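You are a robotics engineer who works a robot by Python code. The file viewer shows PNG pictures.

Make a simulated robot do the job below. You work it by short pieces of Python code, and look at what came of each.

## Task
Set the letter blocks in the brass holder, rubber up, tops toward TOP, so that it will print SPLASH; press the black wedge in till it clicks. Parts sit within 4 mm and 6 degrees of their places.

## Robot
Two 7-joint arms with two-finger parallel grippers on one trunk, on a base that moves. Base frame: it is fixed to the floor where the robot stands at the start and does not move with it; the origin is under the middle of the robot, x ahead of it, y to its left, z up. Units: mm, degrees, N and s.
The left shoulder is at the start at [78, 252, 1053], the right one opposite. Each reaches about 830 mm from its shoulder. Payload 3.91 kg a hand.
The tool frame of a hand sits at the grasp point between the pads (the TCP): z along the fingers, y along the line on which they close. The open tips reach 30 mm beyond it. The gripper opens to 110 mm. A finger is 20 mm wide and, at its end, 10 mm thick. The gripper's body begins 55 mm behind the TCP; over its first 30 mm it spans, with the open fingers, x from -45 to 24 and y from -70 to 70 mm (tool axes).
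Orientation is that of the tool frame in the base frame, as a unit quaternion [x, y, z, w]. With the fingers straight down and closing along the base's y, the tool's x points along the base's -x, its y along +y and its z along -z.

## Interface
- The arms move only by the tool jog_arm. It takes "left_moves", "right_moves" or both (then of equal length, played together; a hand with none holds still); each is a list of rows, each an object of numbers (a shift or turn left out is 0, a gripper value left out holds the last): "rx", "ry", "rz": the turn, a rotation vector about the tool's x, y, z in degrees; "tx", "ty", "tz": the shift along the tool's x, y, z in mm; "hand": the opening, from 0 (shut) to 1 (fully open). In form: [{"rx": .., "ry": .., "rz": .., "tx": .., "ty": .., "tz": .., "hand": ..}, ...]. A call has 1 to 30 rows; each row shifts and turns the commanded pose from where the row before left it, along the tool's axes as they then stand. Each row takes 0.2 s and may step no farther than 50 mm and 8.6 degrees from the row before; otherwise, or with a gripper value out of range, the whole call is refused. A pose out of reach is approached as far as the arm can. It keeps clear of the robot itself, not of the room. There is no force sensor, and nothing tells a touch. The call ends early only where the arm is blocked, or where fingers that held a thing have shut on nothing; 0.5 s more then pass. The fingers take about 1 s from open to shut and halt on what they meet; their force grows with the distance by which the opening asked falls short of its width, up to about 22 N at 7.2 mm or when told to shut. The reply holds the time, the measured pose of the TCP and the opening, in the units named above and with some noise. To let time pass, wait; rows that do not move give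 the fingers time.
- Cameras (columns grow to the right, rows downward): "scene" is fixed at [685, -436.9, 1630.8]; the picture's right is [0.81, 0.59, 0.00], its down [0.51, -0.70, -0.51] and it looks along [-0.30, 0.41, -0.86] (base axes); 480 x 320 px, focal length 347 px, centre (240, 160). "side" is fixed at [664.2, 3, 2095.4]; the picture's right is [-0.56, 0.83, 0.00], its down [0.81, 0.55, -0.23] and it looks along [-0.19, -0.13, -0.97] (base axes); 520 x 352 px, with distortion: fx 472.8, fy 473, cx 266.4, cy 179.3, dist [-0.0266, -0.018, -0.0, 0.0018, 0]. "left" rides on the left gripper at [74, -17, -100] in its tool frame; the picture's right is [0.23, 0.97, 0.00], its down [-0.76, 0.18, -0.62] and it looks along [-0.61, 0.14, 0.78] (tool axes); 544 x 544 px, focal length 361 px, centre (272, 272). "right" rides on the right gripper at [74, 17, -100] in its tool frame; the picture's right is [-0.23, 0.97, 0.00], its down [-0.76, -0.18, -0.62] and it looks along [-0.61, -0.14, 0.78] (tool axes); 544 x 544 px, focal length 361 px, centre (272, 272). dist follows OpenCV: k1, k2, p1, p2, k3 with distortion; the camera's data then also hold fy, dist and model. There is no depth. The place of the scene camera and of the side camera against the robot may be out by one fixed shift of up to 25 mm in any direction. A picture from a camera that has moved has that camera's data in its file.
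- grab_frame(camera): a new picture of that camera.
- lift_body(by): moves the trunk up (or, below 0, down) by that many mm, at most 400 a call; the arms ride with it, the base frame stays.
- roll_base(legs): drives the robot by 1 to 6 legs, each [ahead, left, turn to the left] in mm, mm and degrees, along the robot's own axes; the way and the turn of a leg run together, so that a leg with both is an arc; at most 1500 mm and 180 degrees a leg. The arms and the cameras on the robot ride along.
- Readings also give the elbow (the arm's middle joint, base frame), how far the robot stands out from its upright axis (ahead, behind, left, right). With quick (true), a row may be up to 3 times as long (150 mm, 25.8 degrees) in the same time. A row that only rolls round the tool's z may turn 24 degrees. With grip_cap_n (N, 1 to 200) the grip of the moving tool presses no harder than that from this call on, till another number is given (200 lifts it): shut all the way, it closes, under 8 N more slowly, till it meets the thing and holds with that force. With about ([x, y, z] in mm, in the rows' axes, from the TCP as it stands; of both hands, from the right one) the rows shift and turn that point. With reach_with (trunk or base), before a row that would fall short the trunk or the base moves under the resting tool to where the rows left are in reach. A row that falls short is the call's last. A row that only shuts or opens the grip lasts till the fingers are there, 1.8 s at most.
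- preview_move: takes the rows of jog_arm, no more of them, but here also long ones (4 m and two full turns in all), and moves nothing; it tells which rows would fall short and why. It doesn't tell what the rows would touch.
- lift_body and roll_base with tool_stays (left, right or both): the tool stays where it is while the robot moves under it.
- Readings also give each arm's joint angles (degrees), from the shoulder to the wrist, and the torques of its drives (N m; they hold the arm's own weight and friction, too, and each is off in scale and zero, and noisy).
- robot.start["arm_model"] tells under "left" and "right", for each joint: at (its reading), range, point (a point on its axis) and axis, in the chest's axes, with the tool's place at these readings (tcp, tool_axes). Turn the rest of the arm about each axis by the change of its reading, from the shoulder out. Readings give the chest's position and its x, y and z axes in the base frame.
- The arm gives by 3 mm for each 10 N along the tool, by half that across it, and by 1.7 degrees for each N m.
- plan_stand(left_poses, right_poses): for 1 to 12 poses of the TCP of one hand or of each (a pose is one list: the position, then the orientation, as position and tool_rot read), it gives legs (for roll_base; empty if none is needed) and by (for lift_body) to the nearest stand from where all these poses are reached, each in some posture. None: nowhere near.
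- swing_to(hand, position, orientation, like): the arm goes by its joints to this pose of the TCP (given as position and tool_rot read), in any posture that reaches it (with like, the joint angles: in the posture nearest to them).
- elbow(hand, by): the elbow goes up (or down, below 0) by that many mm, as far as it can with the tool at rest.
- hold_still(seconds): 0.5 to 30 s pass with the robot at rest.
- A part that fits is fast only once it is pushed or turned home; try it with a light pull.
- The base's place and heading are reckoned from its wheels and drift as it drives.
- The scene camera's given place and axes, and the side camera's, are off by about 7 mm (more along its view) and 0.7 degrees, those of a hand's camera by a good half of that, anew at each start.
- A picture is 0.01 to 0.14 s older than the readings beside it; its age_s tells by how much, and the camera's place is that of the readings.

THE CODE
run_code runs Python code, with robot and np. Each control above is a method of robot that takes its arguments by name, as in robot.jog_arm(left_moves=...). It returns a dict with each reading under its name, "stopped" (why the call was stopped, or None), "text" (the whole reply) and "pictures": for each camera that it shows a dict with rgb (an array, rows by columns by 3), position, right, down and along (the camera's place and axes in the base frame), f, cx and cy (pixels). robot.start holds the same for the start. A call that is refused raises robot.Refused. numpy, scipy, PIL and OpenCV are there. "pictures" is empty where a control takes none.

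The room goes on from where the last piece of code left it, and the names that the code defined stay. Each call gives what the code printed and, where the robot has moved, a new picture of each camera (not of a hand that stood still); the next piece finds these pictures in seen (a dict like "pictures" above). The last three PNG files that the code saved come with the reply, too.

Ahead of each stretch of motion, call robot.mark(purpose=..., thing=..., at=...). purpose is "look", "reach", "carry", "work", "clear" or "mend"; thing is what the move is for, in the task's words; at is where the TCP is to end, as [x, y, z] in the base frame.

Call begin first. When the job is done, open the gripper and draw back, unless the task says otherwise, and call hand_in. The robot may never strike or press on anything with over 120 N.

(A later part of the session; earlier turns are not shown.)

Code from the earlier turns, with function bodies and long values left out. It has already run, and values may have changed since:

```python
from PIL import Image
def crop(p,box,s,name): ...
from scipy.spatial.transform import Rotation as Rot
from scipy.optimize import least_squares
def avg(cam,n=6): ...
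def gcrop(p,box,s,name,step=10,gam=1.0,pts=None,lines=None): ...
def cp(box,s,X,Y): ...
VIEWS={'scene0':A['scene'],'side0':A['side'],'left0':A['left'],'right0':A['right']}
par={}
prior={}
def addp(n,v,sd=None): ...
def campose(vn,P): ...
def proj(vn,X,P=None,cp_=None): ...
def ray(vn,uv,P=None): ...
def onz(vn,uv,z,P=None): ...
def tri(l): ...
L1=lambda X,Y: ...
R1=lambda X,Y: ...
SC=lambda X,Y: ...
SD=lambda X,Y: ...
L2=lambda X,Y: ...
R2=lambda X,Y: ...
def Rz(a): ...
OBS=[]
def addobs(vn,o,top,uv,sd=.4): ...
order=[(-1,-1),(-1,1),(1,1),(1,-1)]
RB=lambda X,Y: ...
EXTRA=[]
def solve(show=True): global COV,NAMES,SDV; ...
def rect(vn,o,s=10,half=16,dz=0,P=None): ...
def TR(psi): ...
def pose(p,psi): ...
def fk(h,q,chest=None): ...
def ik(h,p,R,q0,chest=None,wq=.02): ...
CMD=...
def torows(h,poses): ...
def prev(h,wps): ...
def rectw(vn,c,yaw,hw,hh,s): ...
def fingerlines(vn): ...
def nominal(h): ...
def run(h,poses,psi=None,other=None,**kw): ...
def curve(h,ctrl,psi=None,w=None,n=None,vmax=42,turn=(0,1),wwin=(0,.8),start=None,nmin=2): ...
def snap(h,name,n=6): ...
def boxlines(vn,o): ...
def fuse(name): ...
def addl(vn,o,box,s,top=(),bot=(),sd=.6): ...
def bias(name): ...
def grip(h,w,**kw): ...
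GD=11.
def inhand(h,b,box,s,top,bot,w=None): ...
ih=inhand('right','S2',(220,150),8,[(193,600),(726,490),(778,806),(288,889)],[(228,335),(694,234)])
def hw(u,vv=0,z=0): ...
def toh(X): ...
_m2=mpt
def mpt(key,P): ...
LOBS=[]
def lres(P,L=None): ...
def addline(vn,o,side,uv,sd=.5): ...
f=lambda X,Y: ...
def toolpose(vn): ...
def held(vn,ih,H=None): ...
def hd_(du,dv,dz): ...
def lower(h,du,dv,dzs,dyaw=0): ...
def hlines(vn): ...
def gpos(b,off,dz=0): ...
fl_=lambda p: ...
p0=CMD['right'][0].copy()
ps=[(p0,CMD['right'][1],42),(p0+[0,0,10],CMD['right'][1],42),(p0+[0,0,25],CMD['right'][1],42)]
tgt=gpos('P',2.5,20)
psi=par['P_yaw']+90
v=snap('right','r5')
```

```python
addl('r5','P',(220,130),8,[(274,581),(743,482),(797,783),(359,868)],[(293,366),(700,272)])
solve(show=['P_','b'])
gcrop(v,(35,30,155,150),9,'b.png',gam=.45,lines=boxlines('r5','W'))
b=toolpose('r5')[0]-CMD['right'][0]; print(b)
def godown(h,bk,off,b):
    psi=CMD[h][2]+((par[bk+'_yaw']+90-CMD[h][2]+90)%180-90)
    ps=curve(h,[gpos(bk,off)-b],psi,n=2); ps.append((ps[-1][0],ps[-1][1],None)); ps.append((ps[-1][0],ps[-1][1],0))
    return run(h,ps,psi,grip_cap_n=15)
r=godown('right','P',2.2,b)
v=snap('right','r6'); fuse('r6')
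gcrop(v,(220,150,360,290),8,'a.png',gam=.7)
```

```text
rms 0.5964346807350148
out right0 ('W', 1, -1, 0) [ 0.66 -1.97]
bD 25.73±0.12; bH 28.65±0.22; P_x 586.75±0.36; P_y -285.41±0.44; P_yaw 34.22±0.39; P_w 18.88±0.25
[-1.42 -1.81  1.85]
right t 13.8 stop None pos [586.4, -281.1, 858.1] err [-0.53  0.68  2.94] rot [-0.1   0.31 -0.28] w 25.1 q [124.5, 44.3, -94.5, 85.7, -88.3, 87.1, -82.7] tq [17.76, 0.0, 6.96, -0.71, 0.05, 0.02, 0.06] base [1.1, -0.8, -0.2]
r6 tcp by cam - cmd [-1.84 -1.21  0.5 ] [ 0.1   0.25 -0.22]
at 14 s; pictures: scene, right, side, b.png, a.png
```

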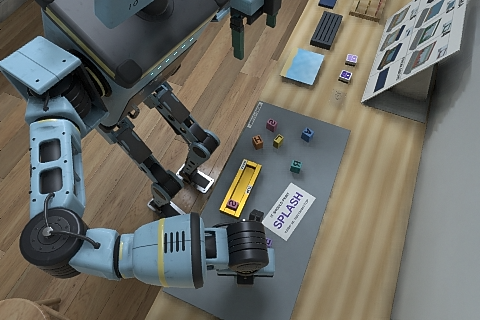

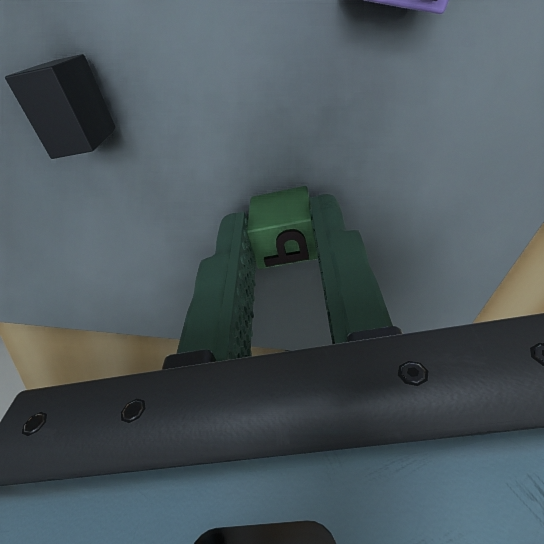

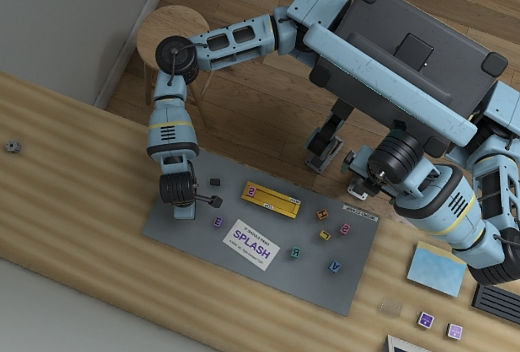

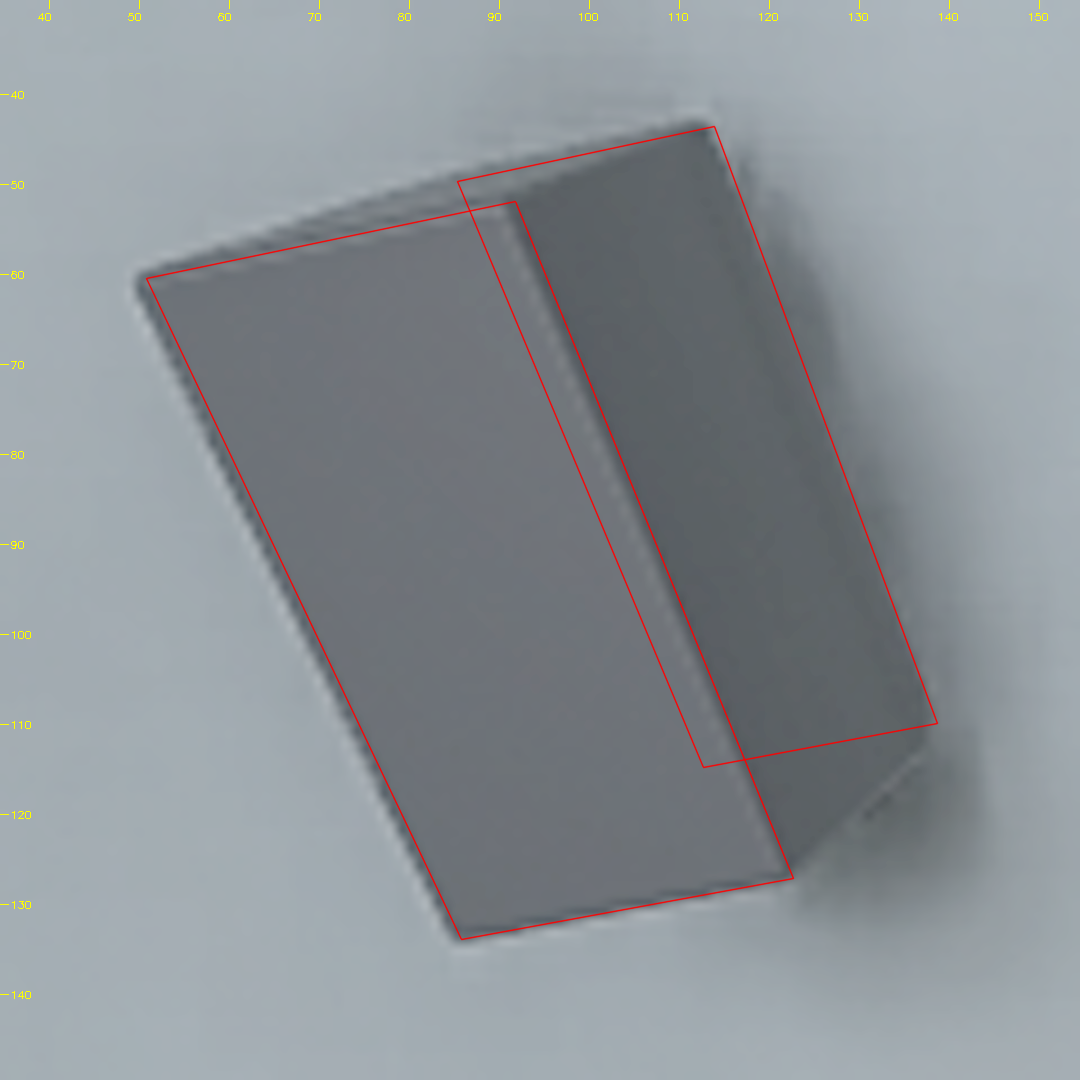

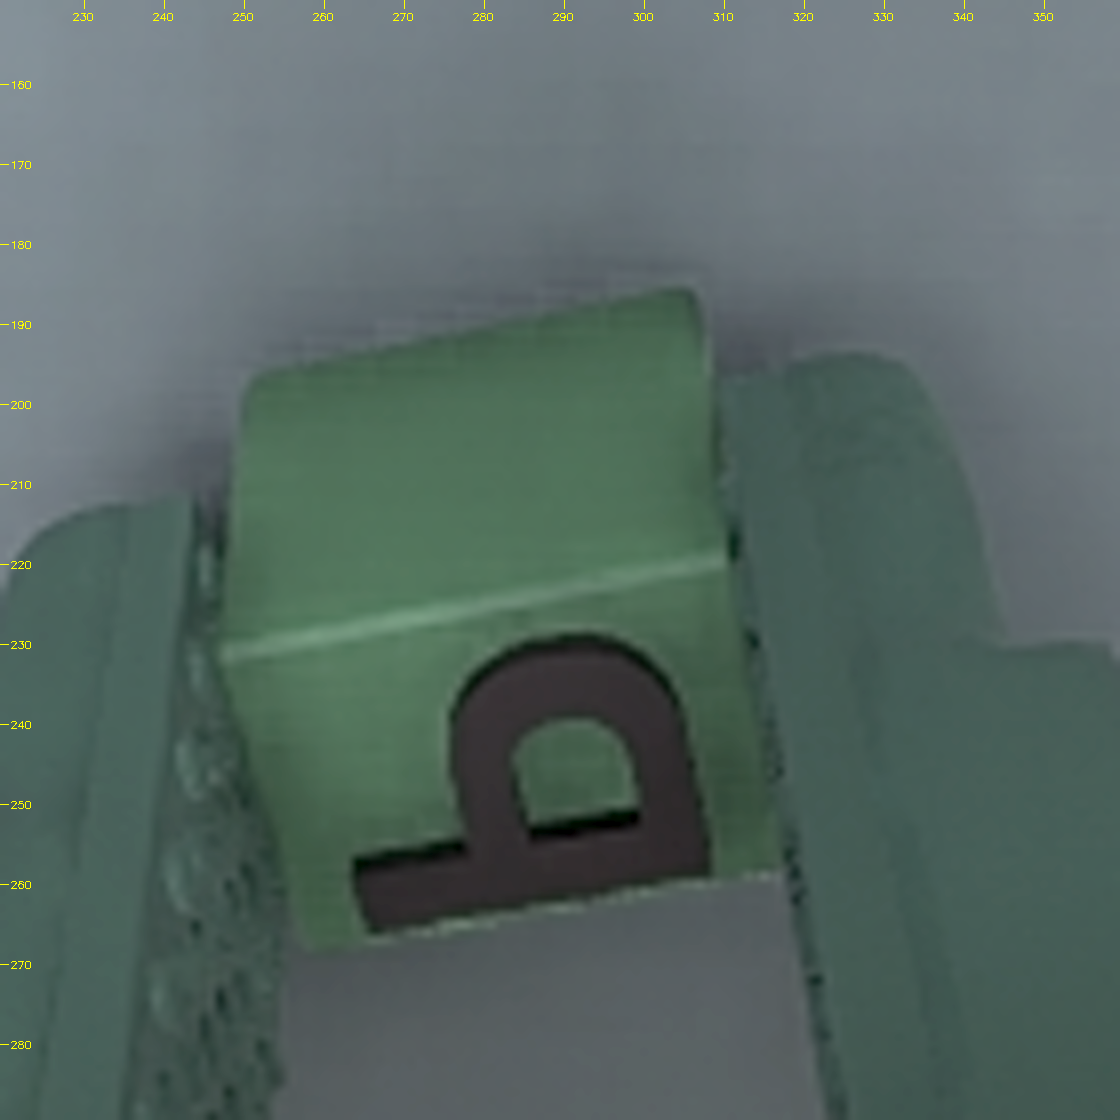

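```python
for n in list(prior):
    if '_dt' in n: prior[n]=(0,.6)
_snap=snap
def snap(h,name,n=6):
    v=_snap(h,name,n); fuse(name)
    for i in range(3): prior[f'{name}_dt{i}']=(0,.6)
    return v
from scipy.ndimage import map_coordinates
def feat(v,kind):
    im=v['rgb'].astype(float)
    if kind=='blue': return im[...,2]
    if kind=='gold': return (im[...,0]+im[...,1])/2-im[...,2]
    return im.mean(2)
def autolabel(vn,o,add=True,rng=6):
    v=VIEWS[vn]; F=feat(v,'lum'); ks=[(o,*s,1) for s in order]; uv=proj(vn,np.array([mpt(k,par) for k in ks])); c=uv.mean(0); out=[]
    for i in range(4):
        a,b=uv[i],uv[(i+1)%4]; d=(b-a)/np.linalg.norm(b-a); n=np.array([-d[1],d[0]]); n*=np.sign(n@(c-a))
        for s in (.25,.5,.75):
            p=a+(b-a)*s; t=np.arange(-rng,rng+.01,.25); q=p+t[:,None]*n
            if q.min()<1 or q.max()>542: continue
            pr=np.mean([map_coordinates(F,[q[:,1]+k*d[1],q[:,0]+k*d[0]],order=1) for k in(-2,-1,0,1,2)],0); g=pr[4:]-pr[:-4]; tt=t[2:-2]
            js=np.where(g>.6*g.max())[0]; j=js[0]
            while j+1<len(g) and g[j+1]>g[j]: j+=1
            if g[j]<15: continue
            sl=slice(max(0,j-3),j+4); w=np.clip(g[sl],0,None); out.append((vn,ks[i],ks[(i+1)%4],p+n*(w@tt[sl]/w.sum()),.6))
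    if add: LOBS.extend(out)
    print(vn,o,len(out),(lres(par,out)*.6).round(1))
    return out
autolabel('r4','T'); autolabel('r3','T',add=False)
addl('r5','W',(35,30),9,[(133,276),(508,200),(789,872),(455,944)],[(706,117),(936,735)])
solve(show=['right_','h','i','fl','zm','cW','fW','T','W_','b'])
bot,_=held('r4',ih); UF=bot[0]+par['S2_w']/2; print('face',UF)
IH={'S2':ih}
ih=IH['P']=inhand('right','P',(220,150),8,[(214,654),(738,552),(792,872),(303,955)],[(246,378),(700,283)])
def carry(h,b,u,psi,name,ih,zh=901,ztop=925):
    tgt=hw(u,0,zh)-TR(psi)[:,0]*ih[0]
    robot.mark(purpose='carry',thing=name,at=fl_([tgt[0],tgt[1],863]))
    p0=CMD[h][0]; tgt=tgt-BIAS[h]; d=tgt-p0; d[2]=0; d/=np.linalg.norm(d)
    return run(h,curve(h,[[p0[0],p0[1],ztop],np.r_[tgt[:2],ztop]-d*15,tgt],psi,turn=(.1,.95)),psi)
BIAS={'right':np.array([-.3,.5,2.]),'left':np.zeros(3)}
r=carry('right','P',UF+3.5+par['P_w']/2,par['hyaw']+90.2,'letter block P',ih)
v=snap('right','r7'); autolabel('r7','T')
gcrop(v,(150,0,390,300),4,'a.png',gam=.7,lines=hlines('r7'))
```

```text
r4 T 9 [-1.8 -4.  -4.2  3.   3.   2.9 -1.  -1.  -1. ]
r3 T 10 [-0.  -1.5 -1.8  0.2  0.   0.5  0.5  0.4  0.4  0.5]
rms 0.605304324304624
out right0 ('W', 1, -1, 0) [ 0.63 -1.93]
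right_t0 -4.18±0.33; right_r0 0.14±0.12; right_t1 -1.81±0.45; right_r1 0.04±0.11; right_t2 -1.62±0.71; right_r2 0.07±0.08; zm 809.50±0.88; hx 453.61±0.39; hy -110.54±0.42; hyaw 12.62±0.10; hL 157.27±0.33; hW 50.91±0.19; hH 19.19±0.35; iL 135.29±0.37; iW 27.54±0.33; fl 6.15±0.77; bD 25.73±0.12; bH 28.61±0.22; W_D 25.51±0.18; W_H 26.13±0.35; W_wb 12.32±0.45; W_x 499.93±0.39; W_y -266.96±0.45; W_yaw -59.22±0.37; W_w 15.47±0.21; cW 29.28±0.19; fW 26.91±0.21; Tu -0.15±0.18; Tv 20.10±0.11; Tl 26.33±0.17; Tw 9.94±0.13
top [-57.82   0.71  34.39] bottom [-57.95   0.81   5.78] yaw -0.34 tcp-cmd [ 0.43 -0.33  2.75]
face -49.049529811455216
in hand [-2.72  0.13 18.5   0.12  0.59] rms 0.7453109128219788
right t 15.8 stop None pos [462.7, -143.2, 901.2] err [1.49 0.44 2.2 ] rot [-0.09  0.07  0.16] w 25.1 q [131.4, 37.8, -93.8, 113.5, -83.1, 88.9, -27.6] tq [15.49, 0.32, 6.86, -1.36, 0.01, -0.1, -0.02] base [1.1, -0.8, -0.2]
r7 tcp by cam - cmd [ 1.56 -0.26  0.78] [-0.13  0.1   0.15]
r7 T 12 [ 1.   1.2  1.2  1.2  1.1  1.2 -0.6 -0.5 -0.3 -0.5 -0.5 -0.5]
at 16 s; pictures: scene, right, side, a.png
```

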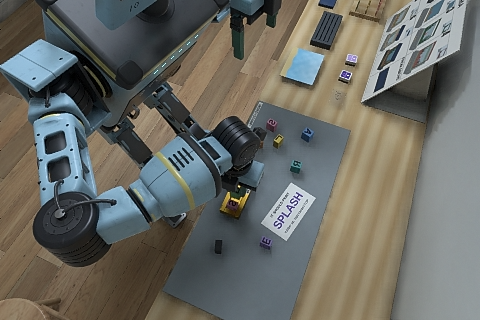

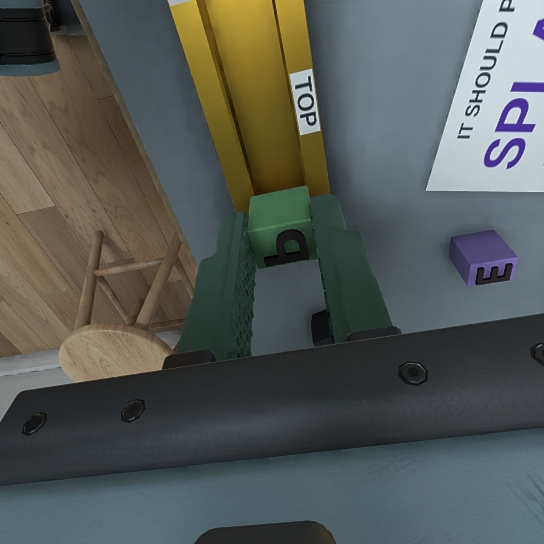

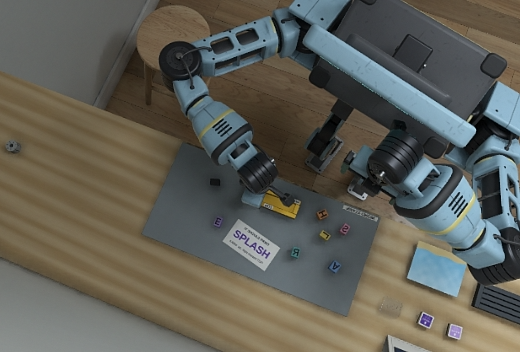

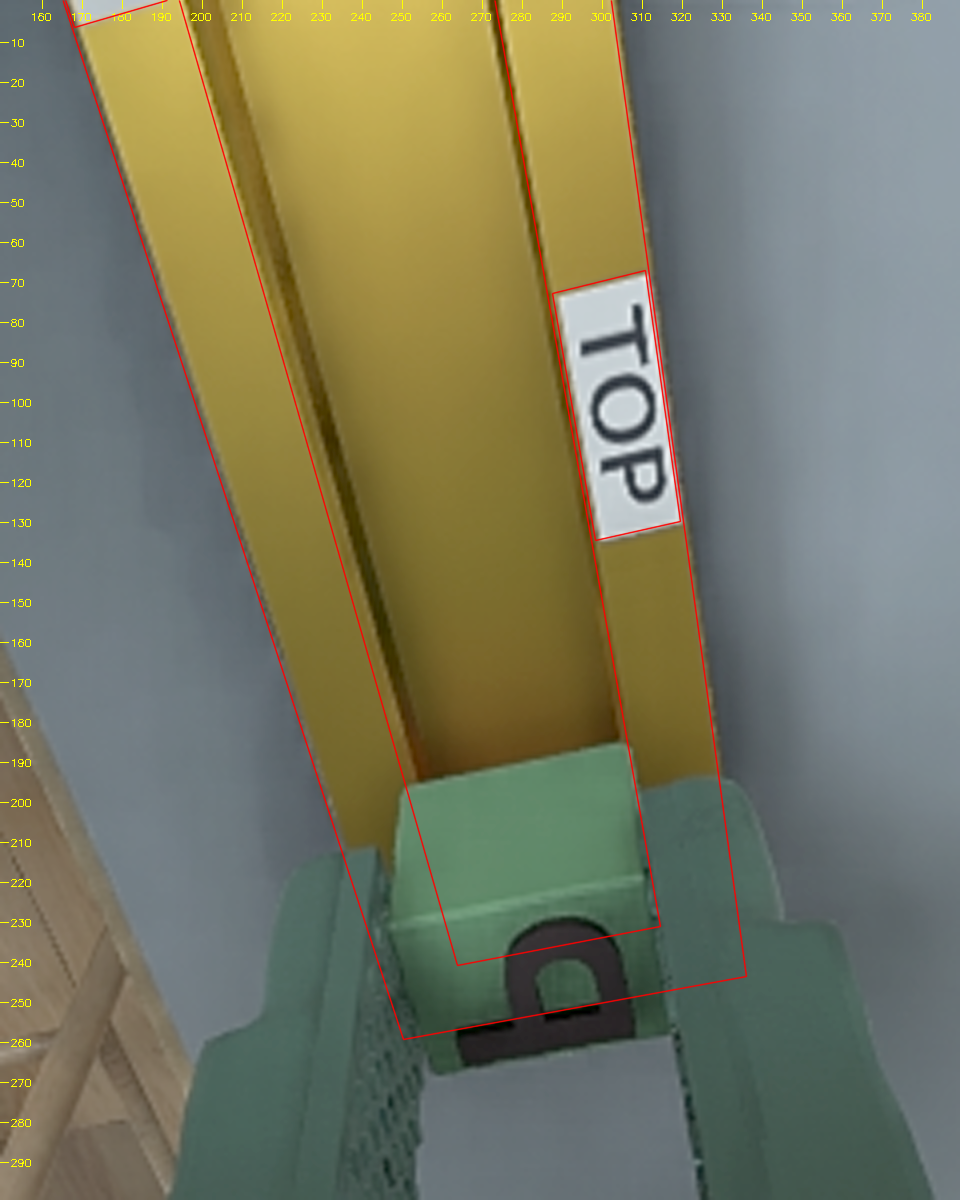

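```python
def edge(F,p,n,rng,thr):
    d=np.array([n[1],-n[0]]); t=np.arange(-rng,rng+.01,.25); q=p+t[:,None]*n
    if q.min()<1 or q.max()>542: return None
    pr=np.mean([map_coordinates(F,[q[:,1]+k*d[1],q[:,0]+k*d[0]],order=1) for k in(-2,-1,0,1,2)],0); g=pr[4:]-pr[:-4]; tt=t[2:-2]
    j=int(np.argmax(g))
    if g[j]<thr: return None
    sl=slice(max(0,j-3),j+4); w=np.clip(g[sl],0,None); return p+n*(w@tt[sl]/w.sum())
def autolabel(vn,o,add=True,rng=5):
    v=VIEWS[vn]; F=feat(v,'blue'); ks=[(o,*s,1) for s in order]; uv=proj(vn,np.array([mpt(k,par) for k in ks])); c=uv.mean(0); out=[]
    for i in range(4):
        a,b=uv[i],uv[(i+1)%4]; d=(b-a)/np.linalg.norm(b-a); n=np.array([-d[1],d[0]]); n*=np.sign(n@(c-a))
        for s in (.25,.5,.75):
            e=edge(F,a+(b-a)*s,n,rng,30)
            if e is not None and e[1]<178: out.append((vn,ks[i],ks[(i+1)%4],e,.6))
    if add: LOBS.extend(out)
    print(vn,o,len(out),(lres(par,out)*.6).round(1))
def autorim(vn,ymax=178,rng=6):
    v=VIEWS[vn]; F=feat(v,'gold'); out=[]
    for s in(-1,1):
        uv=proj(vn,np.array([mpt(('ho',s,t,1),par) for t in np.linspace(-.9,.9,19)])); c=proj(vn,mpt(('ho',0,0,1),par))[0]
        d=uv[10]-uv[9]; d/=np.linalg.norm(d); n=np.array([-d[1],d[0]]); n*=np.sign(n@(c-uv[9]))
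        for t,p in zip(np.linspace(-.9,.9,19),uv):
            if p[1]>ymax or (s==1 and abs(t)<.22) or (s==-1 and t>.55): continue
            e=edge(F,p,n,rng,8)
            if e is not None: out.append((vn,('ho',s,-.5,1),('ho',s,.5,1),e,.9))
    LOBS.extend(out); print(vn,'rim',len(out),(lres(par,out)*.9).round(1))
LOBS[:]=[l for l in LOBS if l[0] not in('r4','r7')]
for n in('r4','r7'): autolabel(n,'T'); autorim(n)
solve(show=['h','zm','fl','r7','r4'])
bot,_=held('r4',IH['S2']); UF=bot[0]+par['S2_w']/2; print('face',UF)
bot,yw=held('r7',ih); print('gap',bot[0]-par['P_w']/2-UF)
```

```text
r4 T 9 [ 1.2  1.3  1.5 -0.  -0.  -0.2 -0.  -0.  -0.1]
r4 rim 10 [1.5 1.3 1.5 1.5 1.7 1.7 1.8 0.3 0.5 0.5]
r7 T 12 [ 1.   1.2  1.2  1.   1.   1.2 -0.6 -0.5 -0.3 -0.5 -0.5 -0.5]
r7 rim 13 [1.  1.  1.2 1.2 1.  1.2 1.  1.  1.3 0.7 1.  0.8 1. ]
rms 0.5735828733328042
out right0 ('W', 1, -1, 0) [ 0.63 -1.95]
zm 809.29±0.86; hx 453.75±0.34; hy -110.59±0.41; hyaw 12.61±0.10; hL 157.33±0.33; hW 50.87±0.18; hH 19.14±0.35; fl 6.11±0.77; r4_dt0 0.38±0.36; r4_dr0 0.02±0.10; r4_dt1 0.39±0.37; r4_dr1 0.02±0.09; r4_dt2 0.41±0.44; r4_dr2 0.01±0.10; r7_dt0 -0.25±0.38; r7_dr0 0.01±0.09; r7_dt1 0.21±0.39; r7_dr1 -0.02±0.09; r7_dt2 0.12±0.46; r7_dr2 -0.01±0.09
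top [-57.65   0.46  35.11] bottom [-57.78   0.55   6.48] yaw -0.31 tcp-cmd [ 0.27 -0.27  3.27]
face -48.875232055002584
top [-36.57   1.45  72.78] bottom [-36.54   1.39  44.15] yaw -0.23 tcp-cmd [1.25 0.34 1.58]
gap 2.8992669065924375
at 16 s; pictures: none, as the robot has not moved
```

```python
def setdown(h,bot,yw,du0,du1,over=.6):
    p0=CMD[h][0].copy(); psi=CMD[h][2]-yw; f=par['fl']
    zs=[(bot[2]-6,du0),(29,du0),(22,du0),(17,du0),(11.5,du0),(f+1.5,du0+du1),(f-over,du0+du1)]
    return run(h,[(p0+hd_(du,-bot[1],z-bot[2]),TR(psi),None) for z,du in zs],psi)
def quick(vn):
    names=[f'{vn}_d{a}{i}' for a in 'tr' for i in range(3)]; L=[l for l in LOBS if l[0]==vn]; O=[o for o in OBS if o[0]==vn]
    def res(x):
        P=dict(par); P.update(zip(names,x))
        return np.concatenate([lres(P,L),[P[n]/prior[n][1] for n in names]]+[(proj(vn,mpt(k,P),P)[0]-uv)/sd for _,k,uv,sd in O])
    s=least_squares(res,[par[n] for n in names],loss='soft_l1',f_scale=2); par.update(zip(names,s.x)); print(vn,s.x,'rms',np.sqrt(np.mean(s.fun**2)).round(2))
r=setdown('right',bot,yw,-.4,-1.6)
v=snap('right','r8'); autolabel('r8','T'); autorim('r8'); quick('r8')
bot,yw=held('r8',ih); print('gap',bot[0]-par['P_w']/2-UF)
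gcrop(v,(150,0,390,300),4,'a.png',gam=.7,lines=hlines('r8'))
```

```text
right t 17.7 stop None pos [461.7, -146.1, 863.4] err [ 1.41 -0.2   3.04] rot [ 0.02 -0.16 -0.14] w 25.1 q [127.5, 38.4, -95.7, 114.6, -87.8, 85.9, -27.1] tq [13.25, 0.29, 5.35, -0.03, 0.28, -0.02, 0.12] base [1.1, -0.8, -0.2]
r8 tcp by cam - cmd [-0.58 -0.68  2.4 ] [ 0.11 -0.1  -0.1 ]
r8 T 12 [-0.5 -0.5 -0.5  3.   3.   3.2  0.9  0.9  0.8 -2.  -2.  -2. ]
r8 rim 9 [-0.3 -0.5 -0.3 -0.3 -0.3 -0.5 -0.5 -1.  -0.8]
r8 [ 0.    0.89  0.29  0.04  0.   -0.  ] rms 0.36
top [-38.21  -0.61  35.55] bottom [-38.11  -0.53   6.92] yaw -0.26 tcp-cmd [0.44 0.48 2.99]
gap 1.3323239602186376
at 18 s; pictures: scene, right, side, a.png
```

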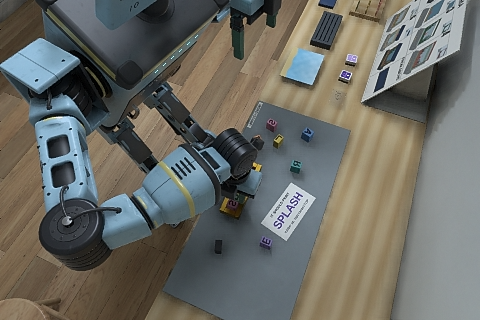

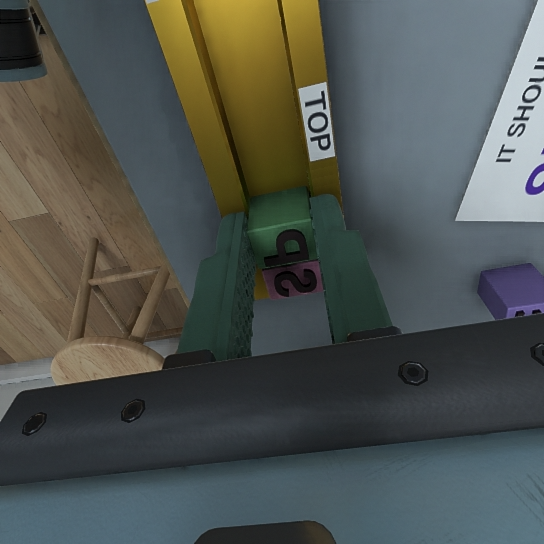

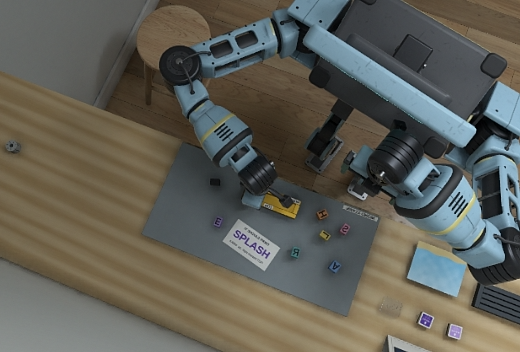

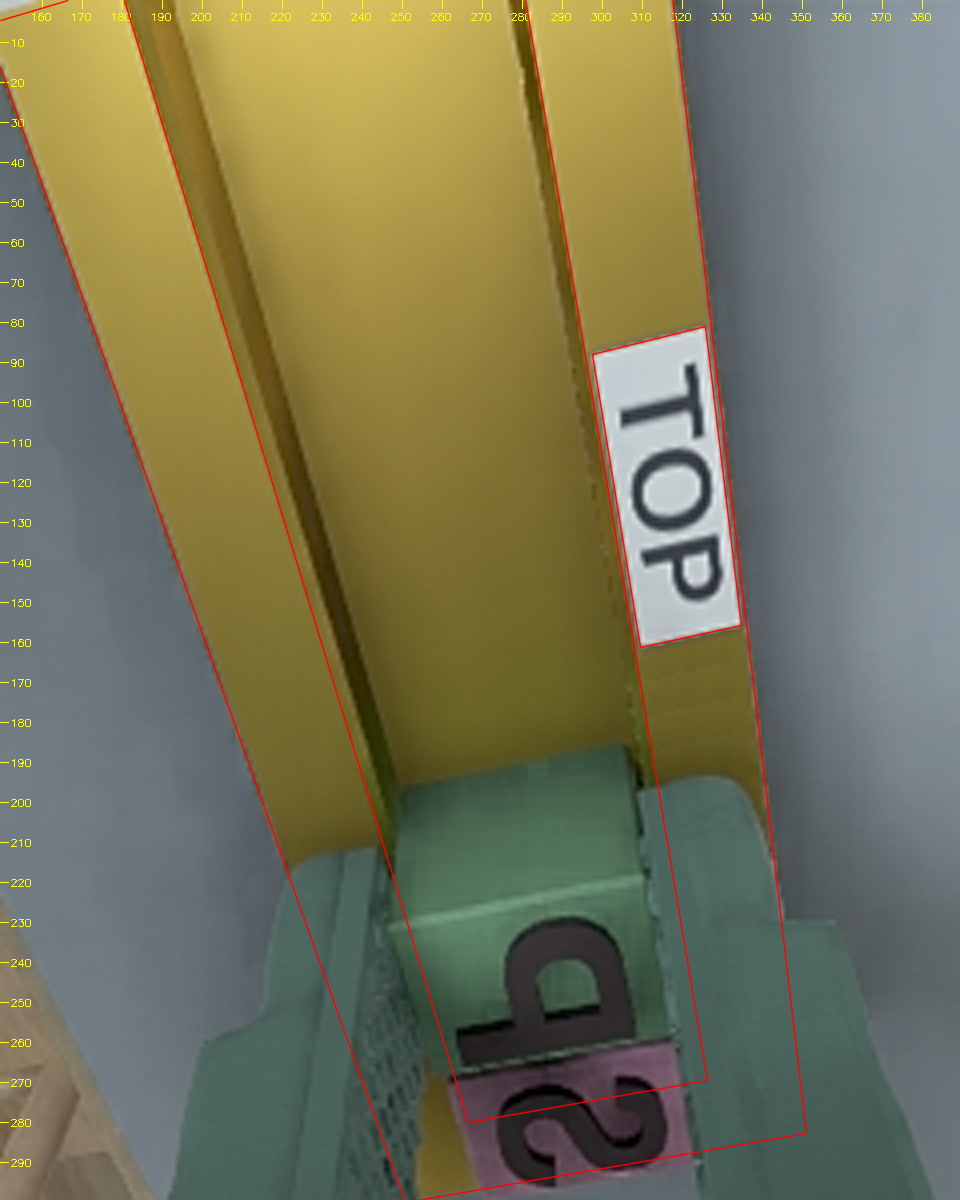

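```python
gcrop(v,(220,170,360,310),8,'a.png',gam=.6)
```

```text
at 18 s; pictures: a.png
```

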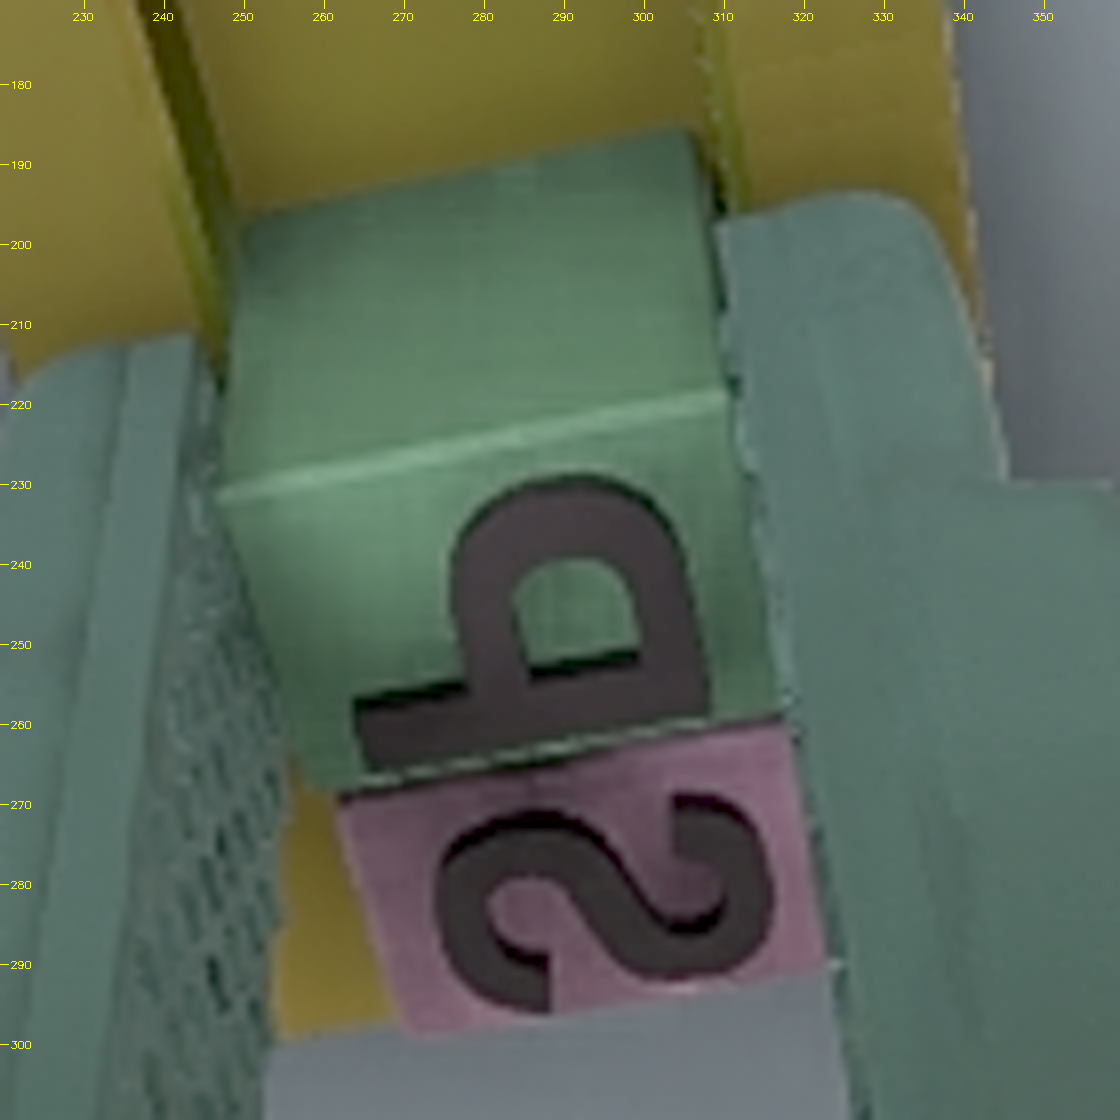

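```python
UC={'S2':-57.8,'P':-38.3}; UF=UC['P']+par['P_w']/2
def release(h,w=42):
    p0=CMD[h][0].copy(); R=CMD[h][1]
    return [(p0,R,w),(p0+[0,0,8],R,w),(p0+[0,0,24],R,w)],(p0+[0,0,24],CMD[h][2],w)
park=np.array([515,-375,945.])
robot.mark(purpose='clear',thing='letter block P',at=fl_(park))
ps,st=release('right'); psi=par['W_yaw']+90
ps+=curve('right',[st[0]+[3,-15,45],park],psi,start=st)
run('right',ps,psi)
robot.mark(purpose='reach',thing='letter block L',at=fl_(gpos('L',3)))
tgt=gpos('L',3,26); psi=par['L_yaw']+90
r=run('left',curve('left',[[tgt[0]-8,tgt[1],1000],tgt],psi,43),psi)
v=snap('left','l1')
gcrop(v,(190,130,340,270),8,'a.png',gam=.7,lines=boxlines('l1','L'))
```

```text
right t 21.2 stop None pos [514.5, -375.6, 943.9] err [-0.5 -0.6 -1.1] rot [ 0.19  0.17 -0.18] w 42.1 q [138.4, 62.6, -96.5, 99.0, -81.6, 96.1, 5.8] tq [14.36, -3.19, 6.92, -1.72, 0.12, 0.05, 0.03] base [1.1, -0.8, -0.2]
left t 26.2 stop None pos [459.6, 65.4, 884.5] err [1.69 1.74 1.58] rot [ 0.12  0.34 -0.29] w 44.6 q [120.8, 24.6, -84.2, 107.7, 90.1, -95.4, -99.3] tq [16.81, -2.22, 7.42, 0.27, -0.04, -0.15, 0.03] base [1.1, -0.8, -0.2]
l1 tcp by cam - cmd [1.15 0.49 0.28] [ 0.05  0.24 -0.06]
at 26 s; pictures: scene, right, left, side, a.png
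```

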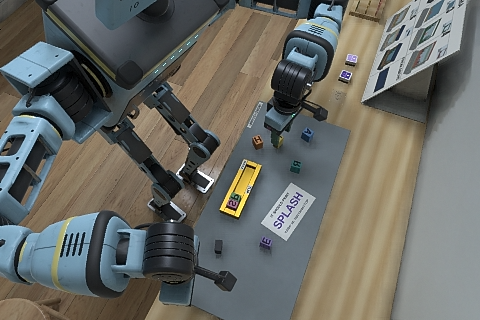

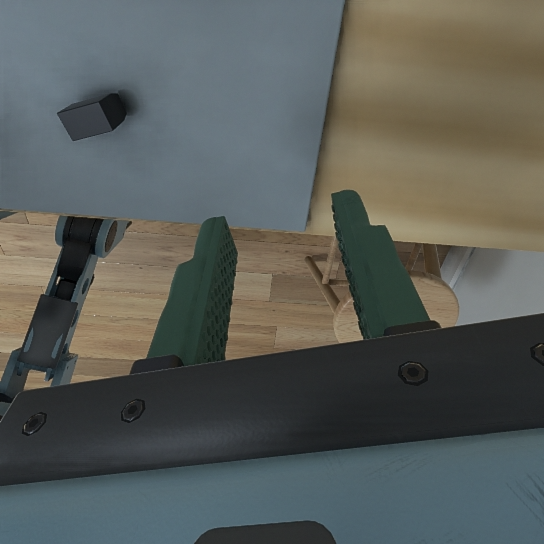

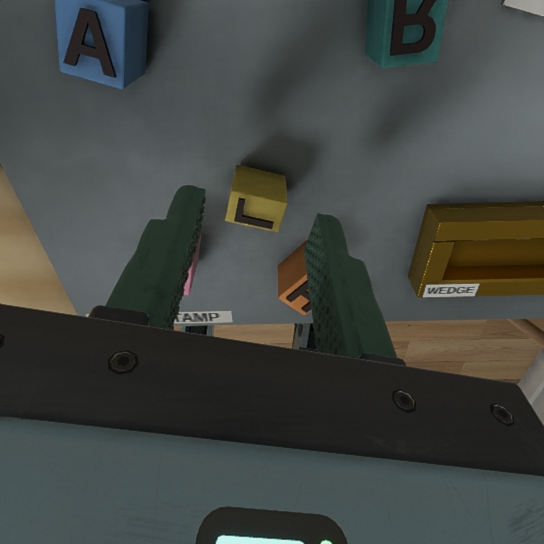

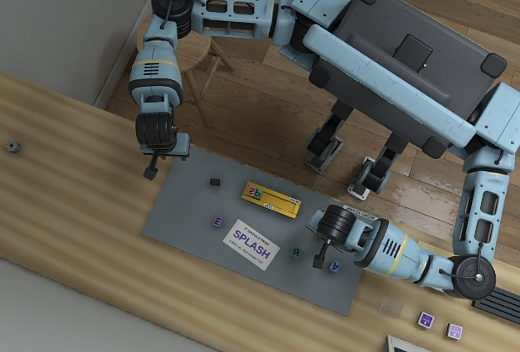

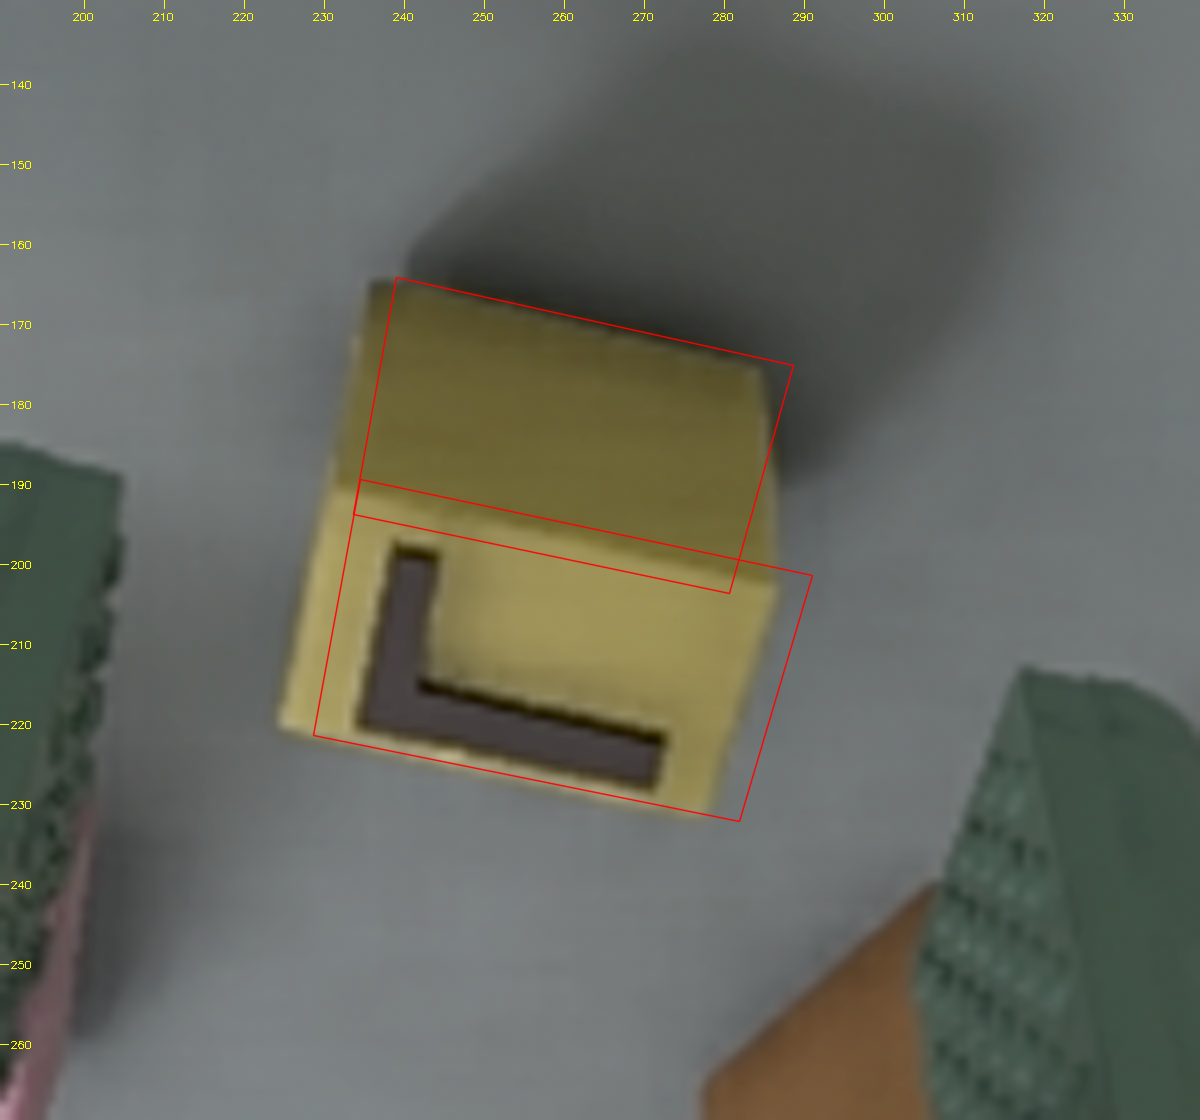

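```python
vr=avg('right',8)
gcrop(v,(400,190,544,310),8,'a.png',gam=.6,lines=hlines('l1'))
gcrop(v,(45,0,165,100),6,'b.png',gam=.6); i1=np.array(Image.open('b.png'))
gcrop(v,(350,0,470,100),6,'b.png',gam=.6); i2=np.array(Image.open('b.png'))
Image.fromarray(np.hstack([i1,i2])).save('b.png')
gcrop(vr,(45,80,145,150),10,'c.png',gam=.45)
```

```text
at 26 s; pictures: a.png, b.png, c.png
```

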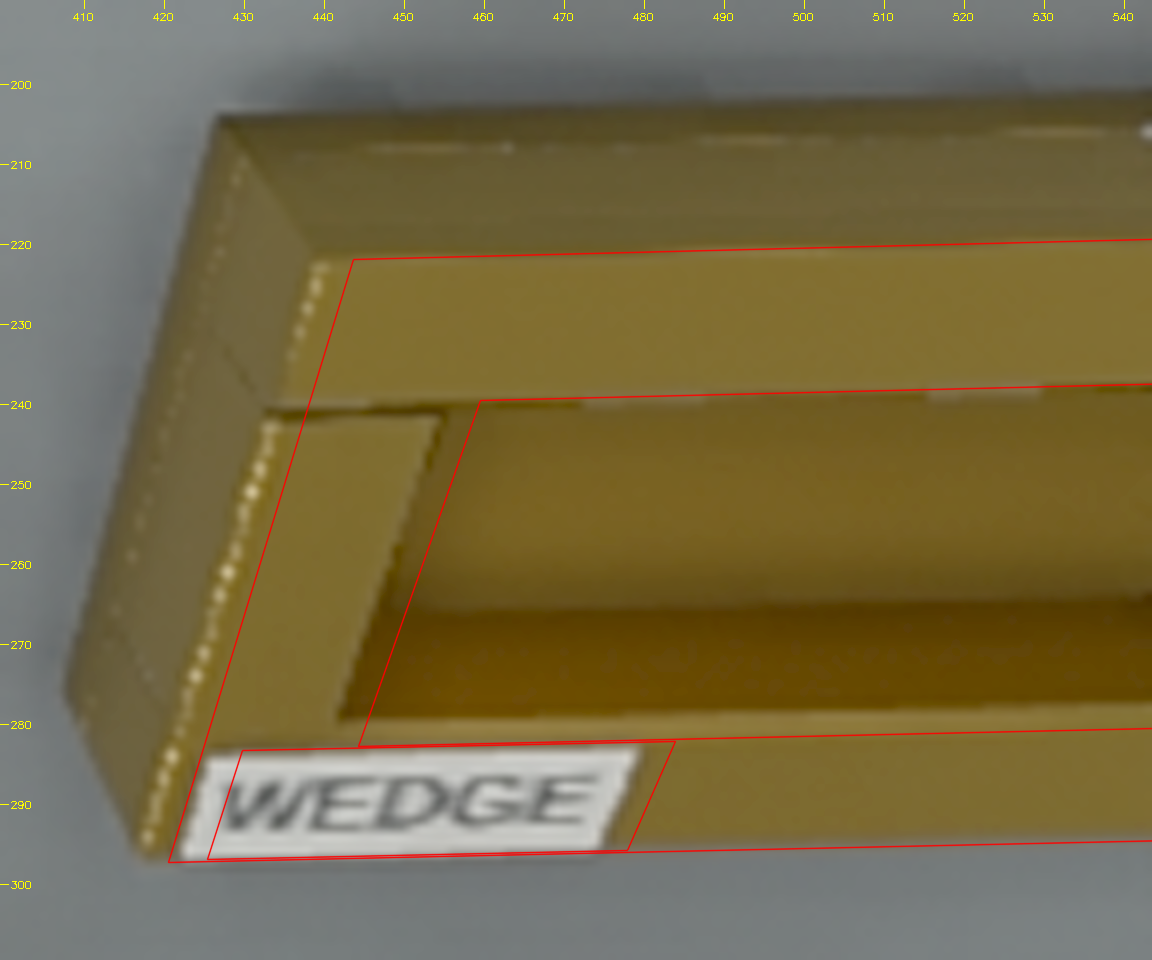

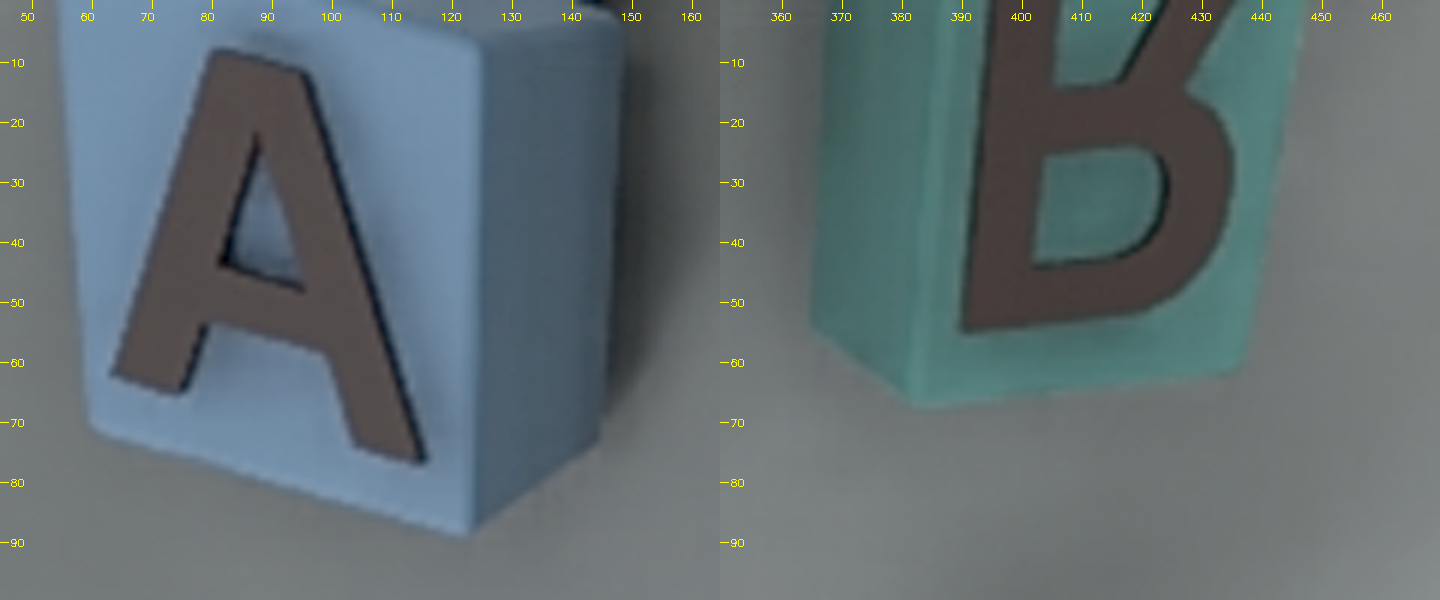

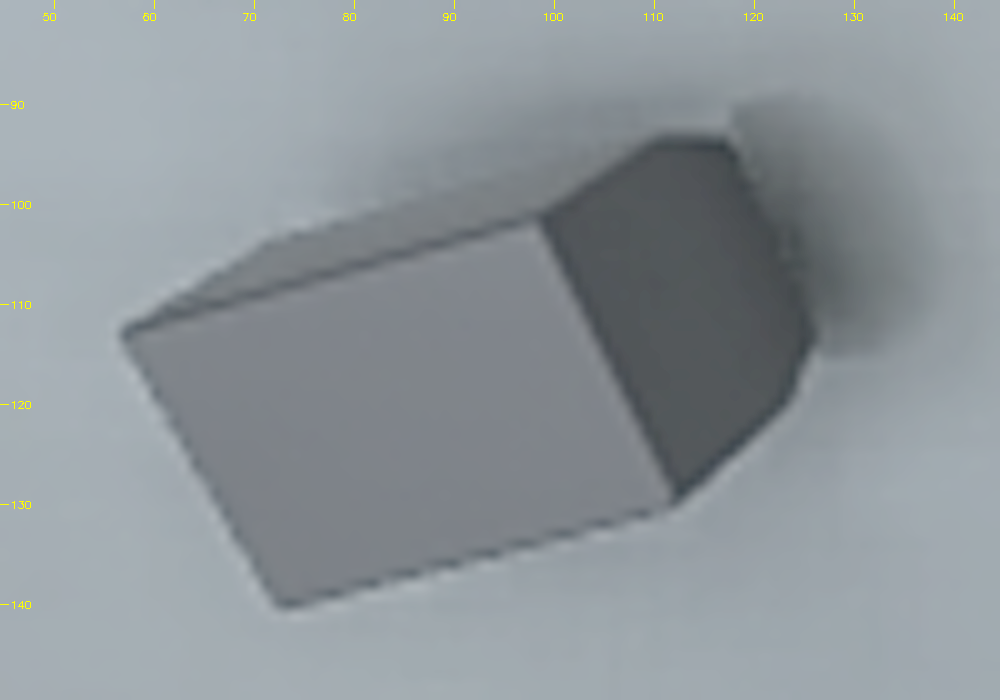

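```python
addl('l1','L',(190,130),8,[(326,484),(780,583),(709,822),(276,728)],[(371,279),(760,367)])
addl('l1','ho',(400,190),8,[(316,258),(139,862)],[(217,113),(62,700)])
for a in [(207,756),(644,744),(600,852),(178,860)]: addobs('l1','G',1,cp((400,190),8,*a),.6)
addl('l1','A',(45,0),6,[(483,40),(471,540),(88,431)],[(600,440)],.8)
addl('l1','R',(350,0),6,[(190,410),(524,372)],[(89,325)],.8)
for o,s,l in [('hf',-1,[(600,607),(1100,597)]),('hc',-1,[(800,735),(1100,729)])]:
    for a in l: addline('l1',o,s,cp((400,190),8,*a),.7)
solve(show=['left_','right_t','h','i','f','zm','L_','A_','S1_','H_','b','l1'])
b=toolpose('l1')[0]-CMD['left'][0]; print(b)
r=godown('left','L',3.0,b)
v=snap('left','l2')
gcrop(v,(190,150,330,290),8,'a.png',gam=.7)
```

```text
rms 0.5747664910513315
out right0 ('W', 1, -1, 0) [ 0.63 -1.96]
left_t0 5.00±0.40; left_r0 0.34±0.14; left_t1 -0.03±0.49; left_r1 0.37±0.13; left_t2 -1.70±0.64; left_r2 -0.09±0.08; right_t0 -4.26±0.32; right_t1 -1.78±0.44; right_t2 -2.14±0.66; zm 809.53±0.79; hx 453.70±0.27; hy -110.25±0.37; hyaw 12.61±0.09; hL 157.48±0.30; hW 50.92±0.16; hH 19.09±0.27; iL 135.47±0.35; iW 27.59±0.33; fl 5.62±0.52; bD 25.76±0.11; bH 28.74±0.20; H_x 410.40±0.38; H_y 28.26±0.44; H_yaw -31.31±0.70; H_w 20.22±0.37; S1_x 409.83±0.43; S1_y 100.14±0.50; S1_yaw -0.99±0.77; S1_w 17.70±0.41; L_x 454.86±0.39; L_y 64.19±0.44; L_yaw -92.65±0.45; L_w 16.31±0.25; A_x 509.79±0.46; A_y 130.61±0.53; A_yaw -4.35±0.45; A_w 22.11±0.28; fw 9.57±0.08; fz 29.87±0.49; fy 0.95±0.17; fW 26.97±0.20; l1_dt0 0.12±0.45; l1_dr0 -0.01±0.09; l1_dt1 -1.12±0.50; l1_dr1 0.11±0.10; l1_dt2 -0.18±0.41; l1_dr2 -0.03±0.08
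[ 1.49 -0.14  0.79]
left t 28.1 stop None pos [457.1, 65.0, 857.2] err [0.73 0.81 0.72] rot [-0.23  0.12  0.02] w 25.4 q [118.1, 25.0, -85.9, 108.4, 86.8, -93.3, -99.5] tq [16.24, -1.35, 7.3, 0.99, -0.02, -0.07, 0.01] base [1.1, -0.8, -0.2]
l2 tcp by cam - cmd [ 1.25  0.21 -1.56] [-0.07  0.08 -0.06]
at 28 s; pictures: scene, left, side, a.png
```

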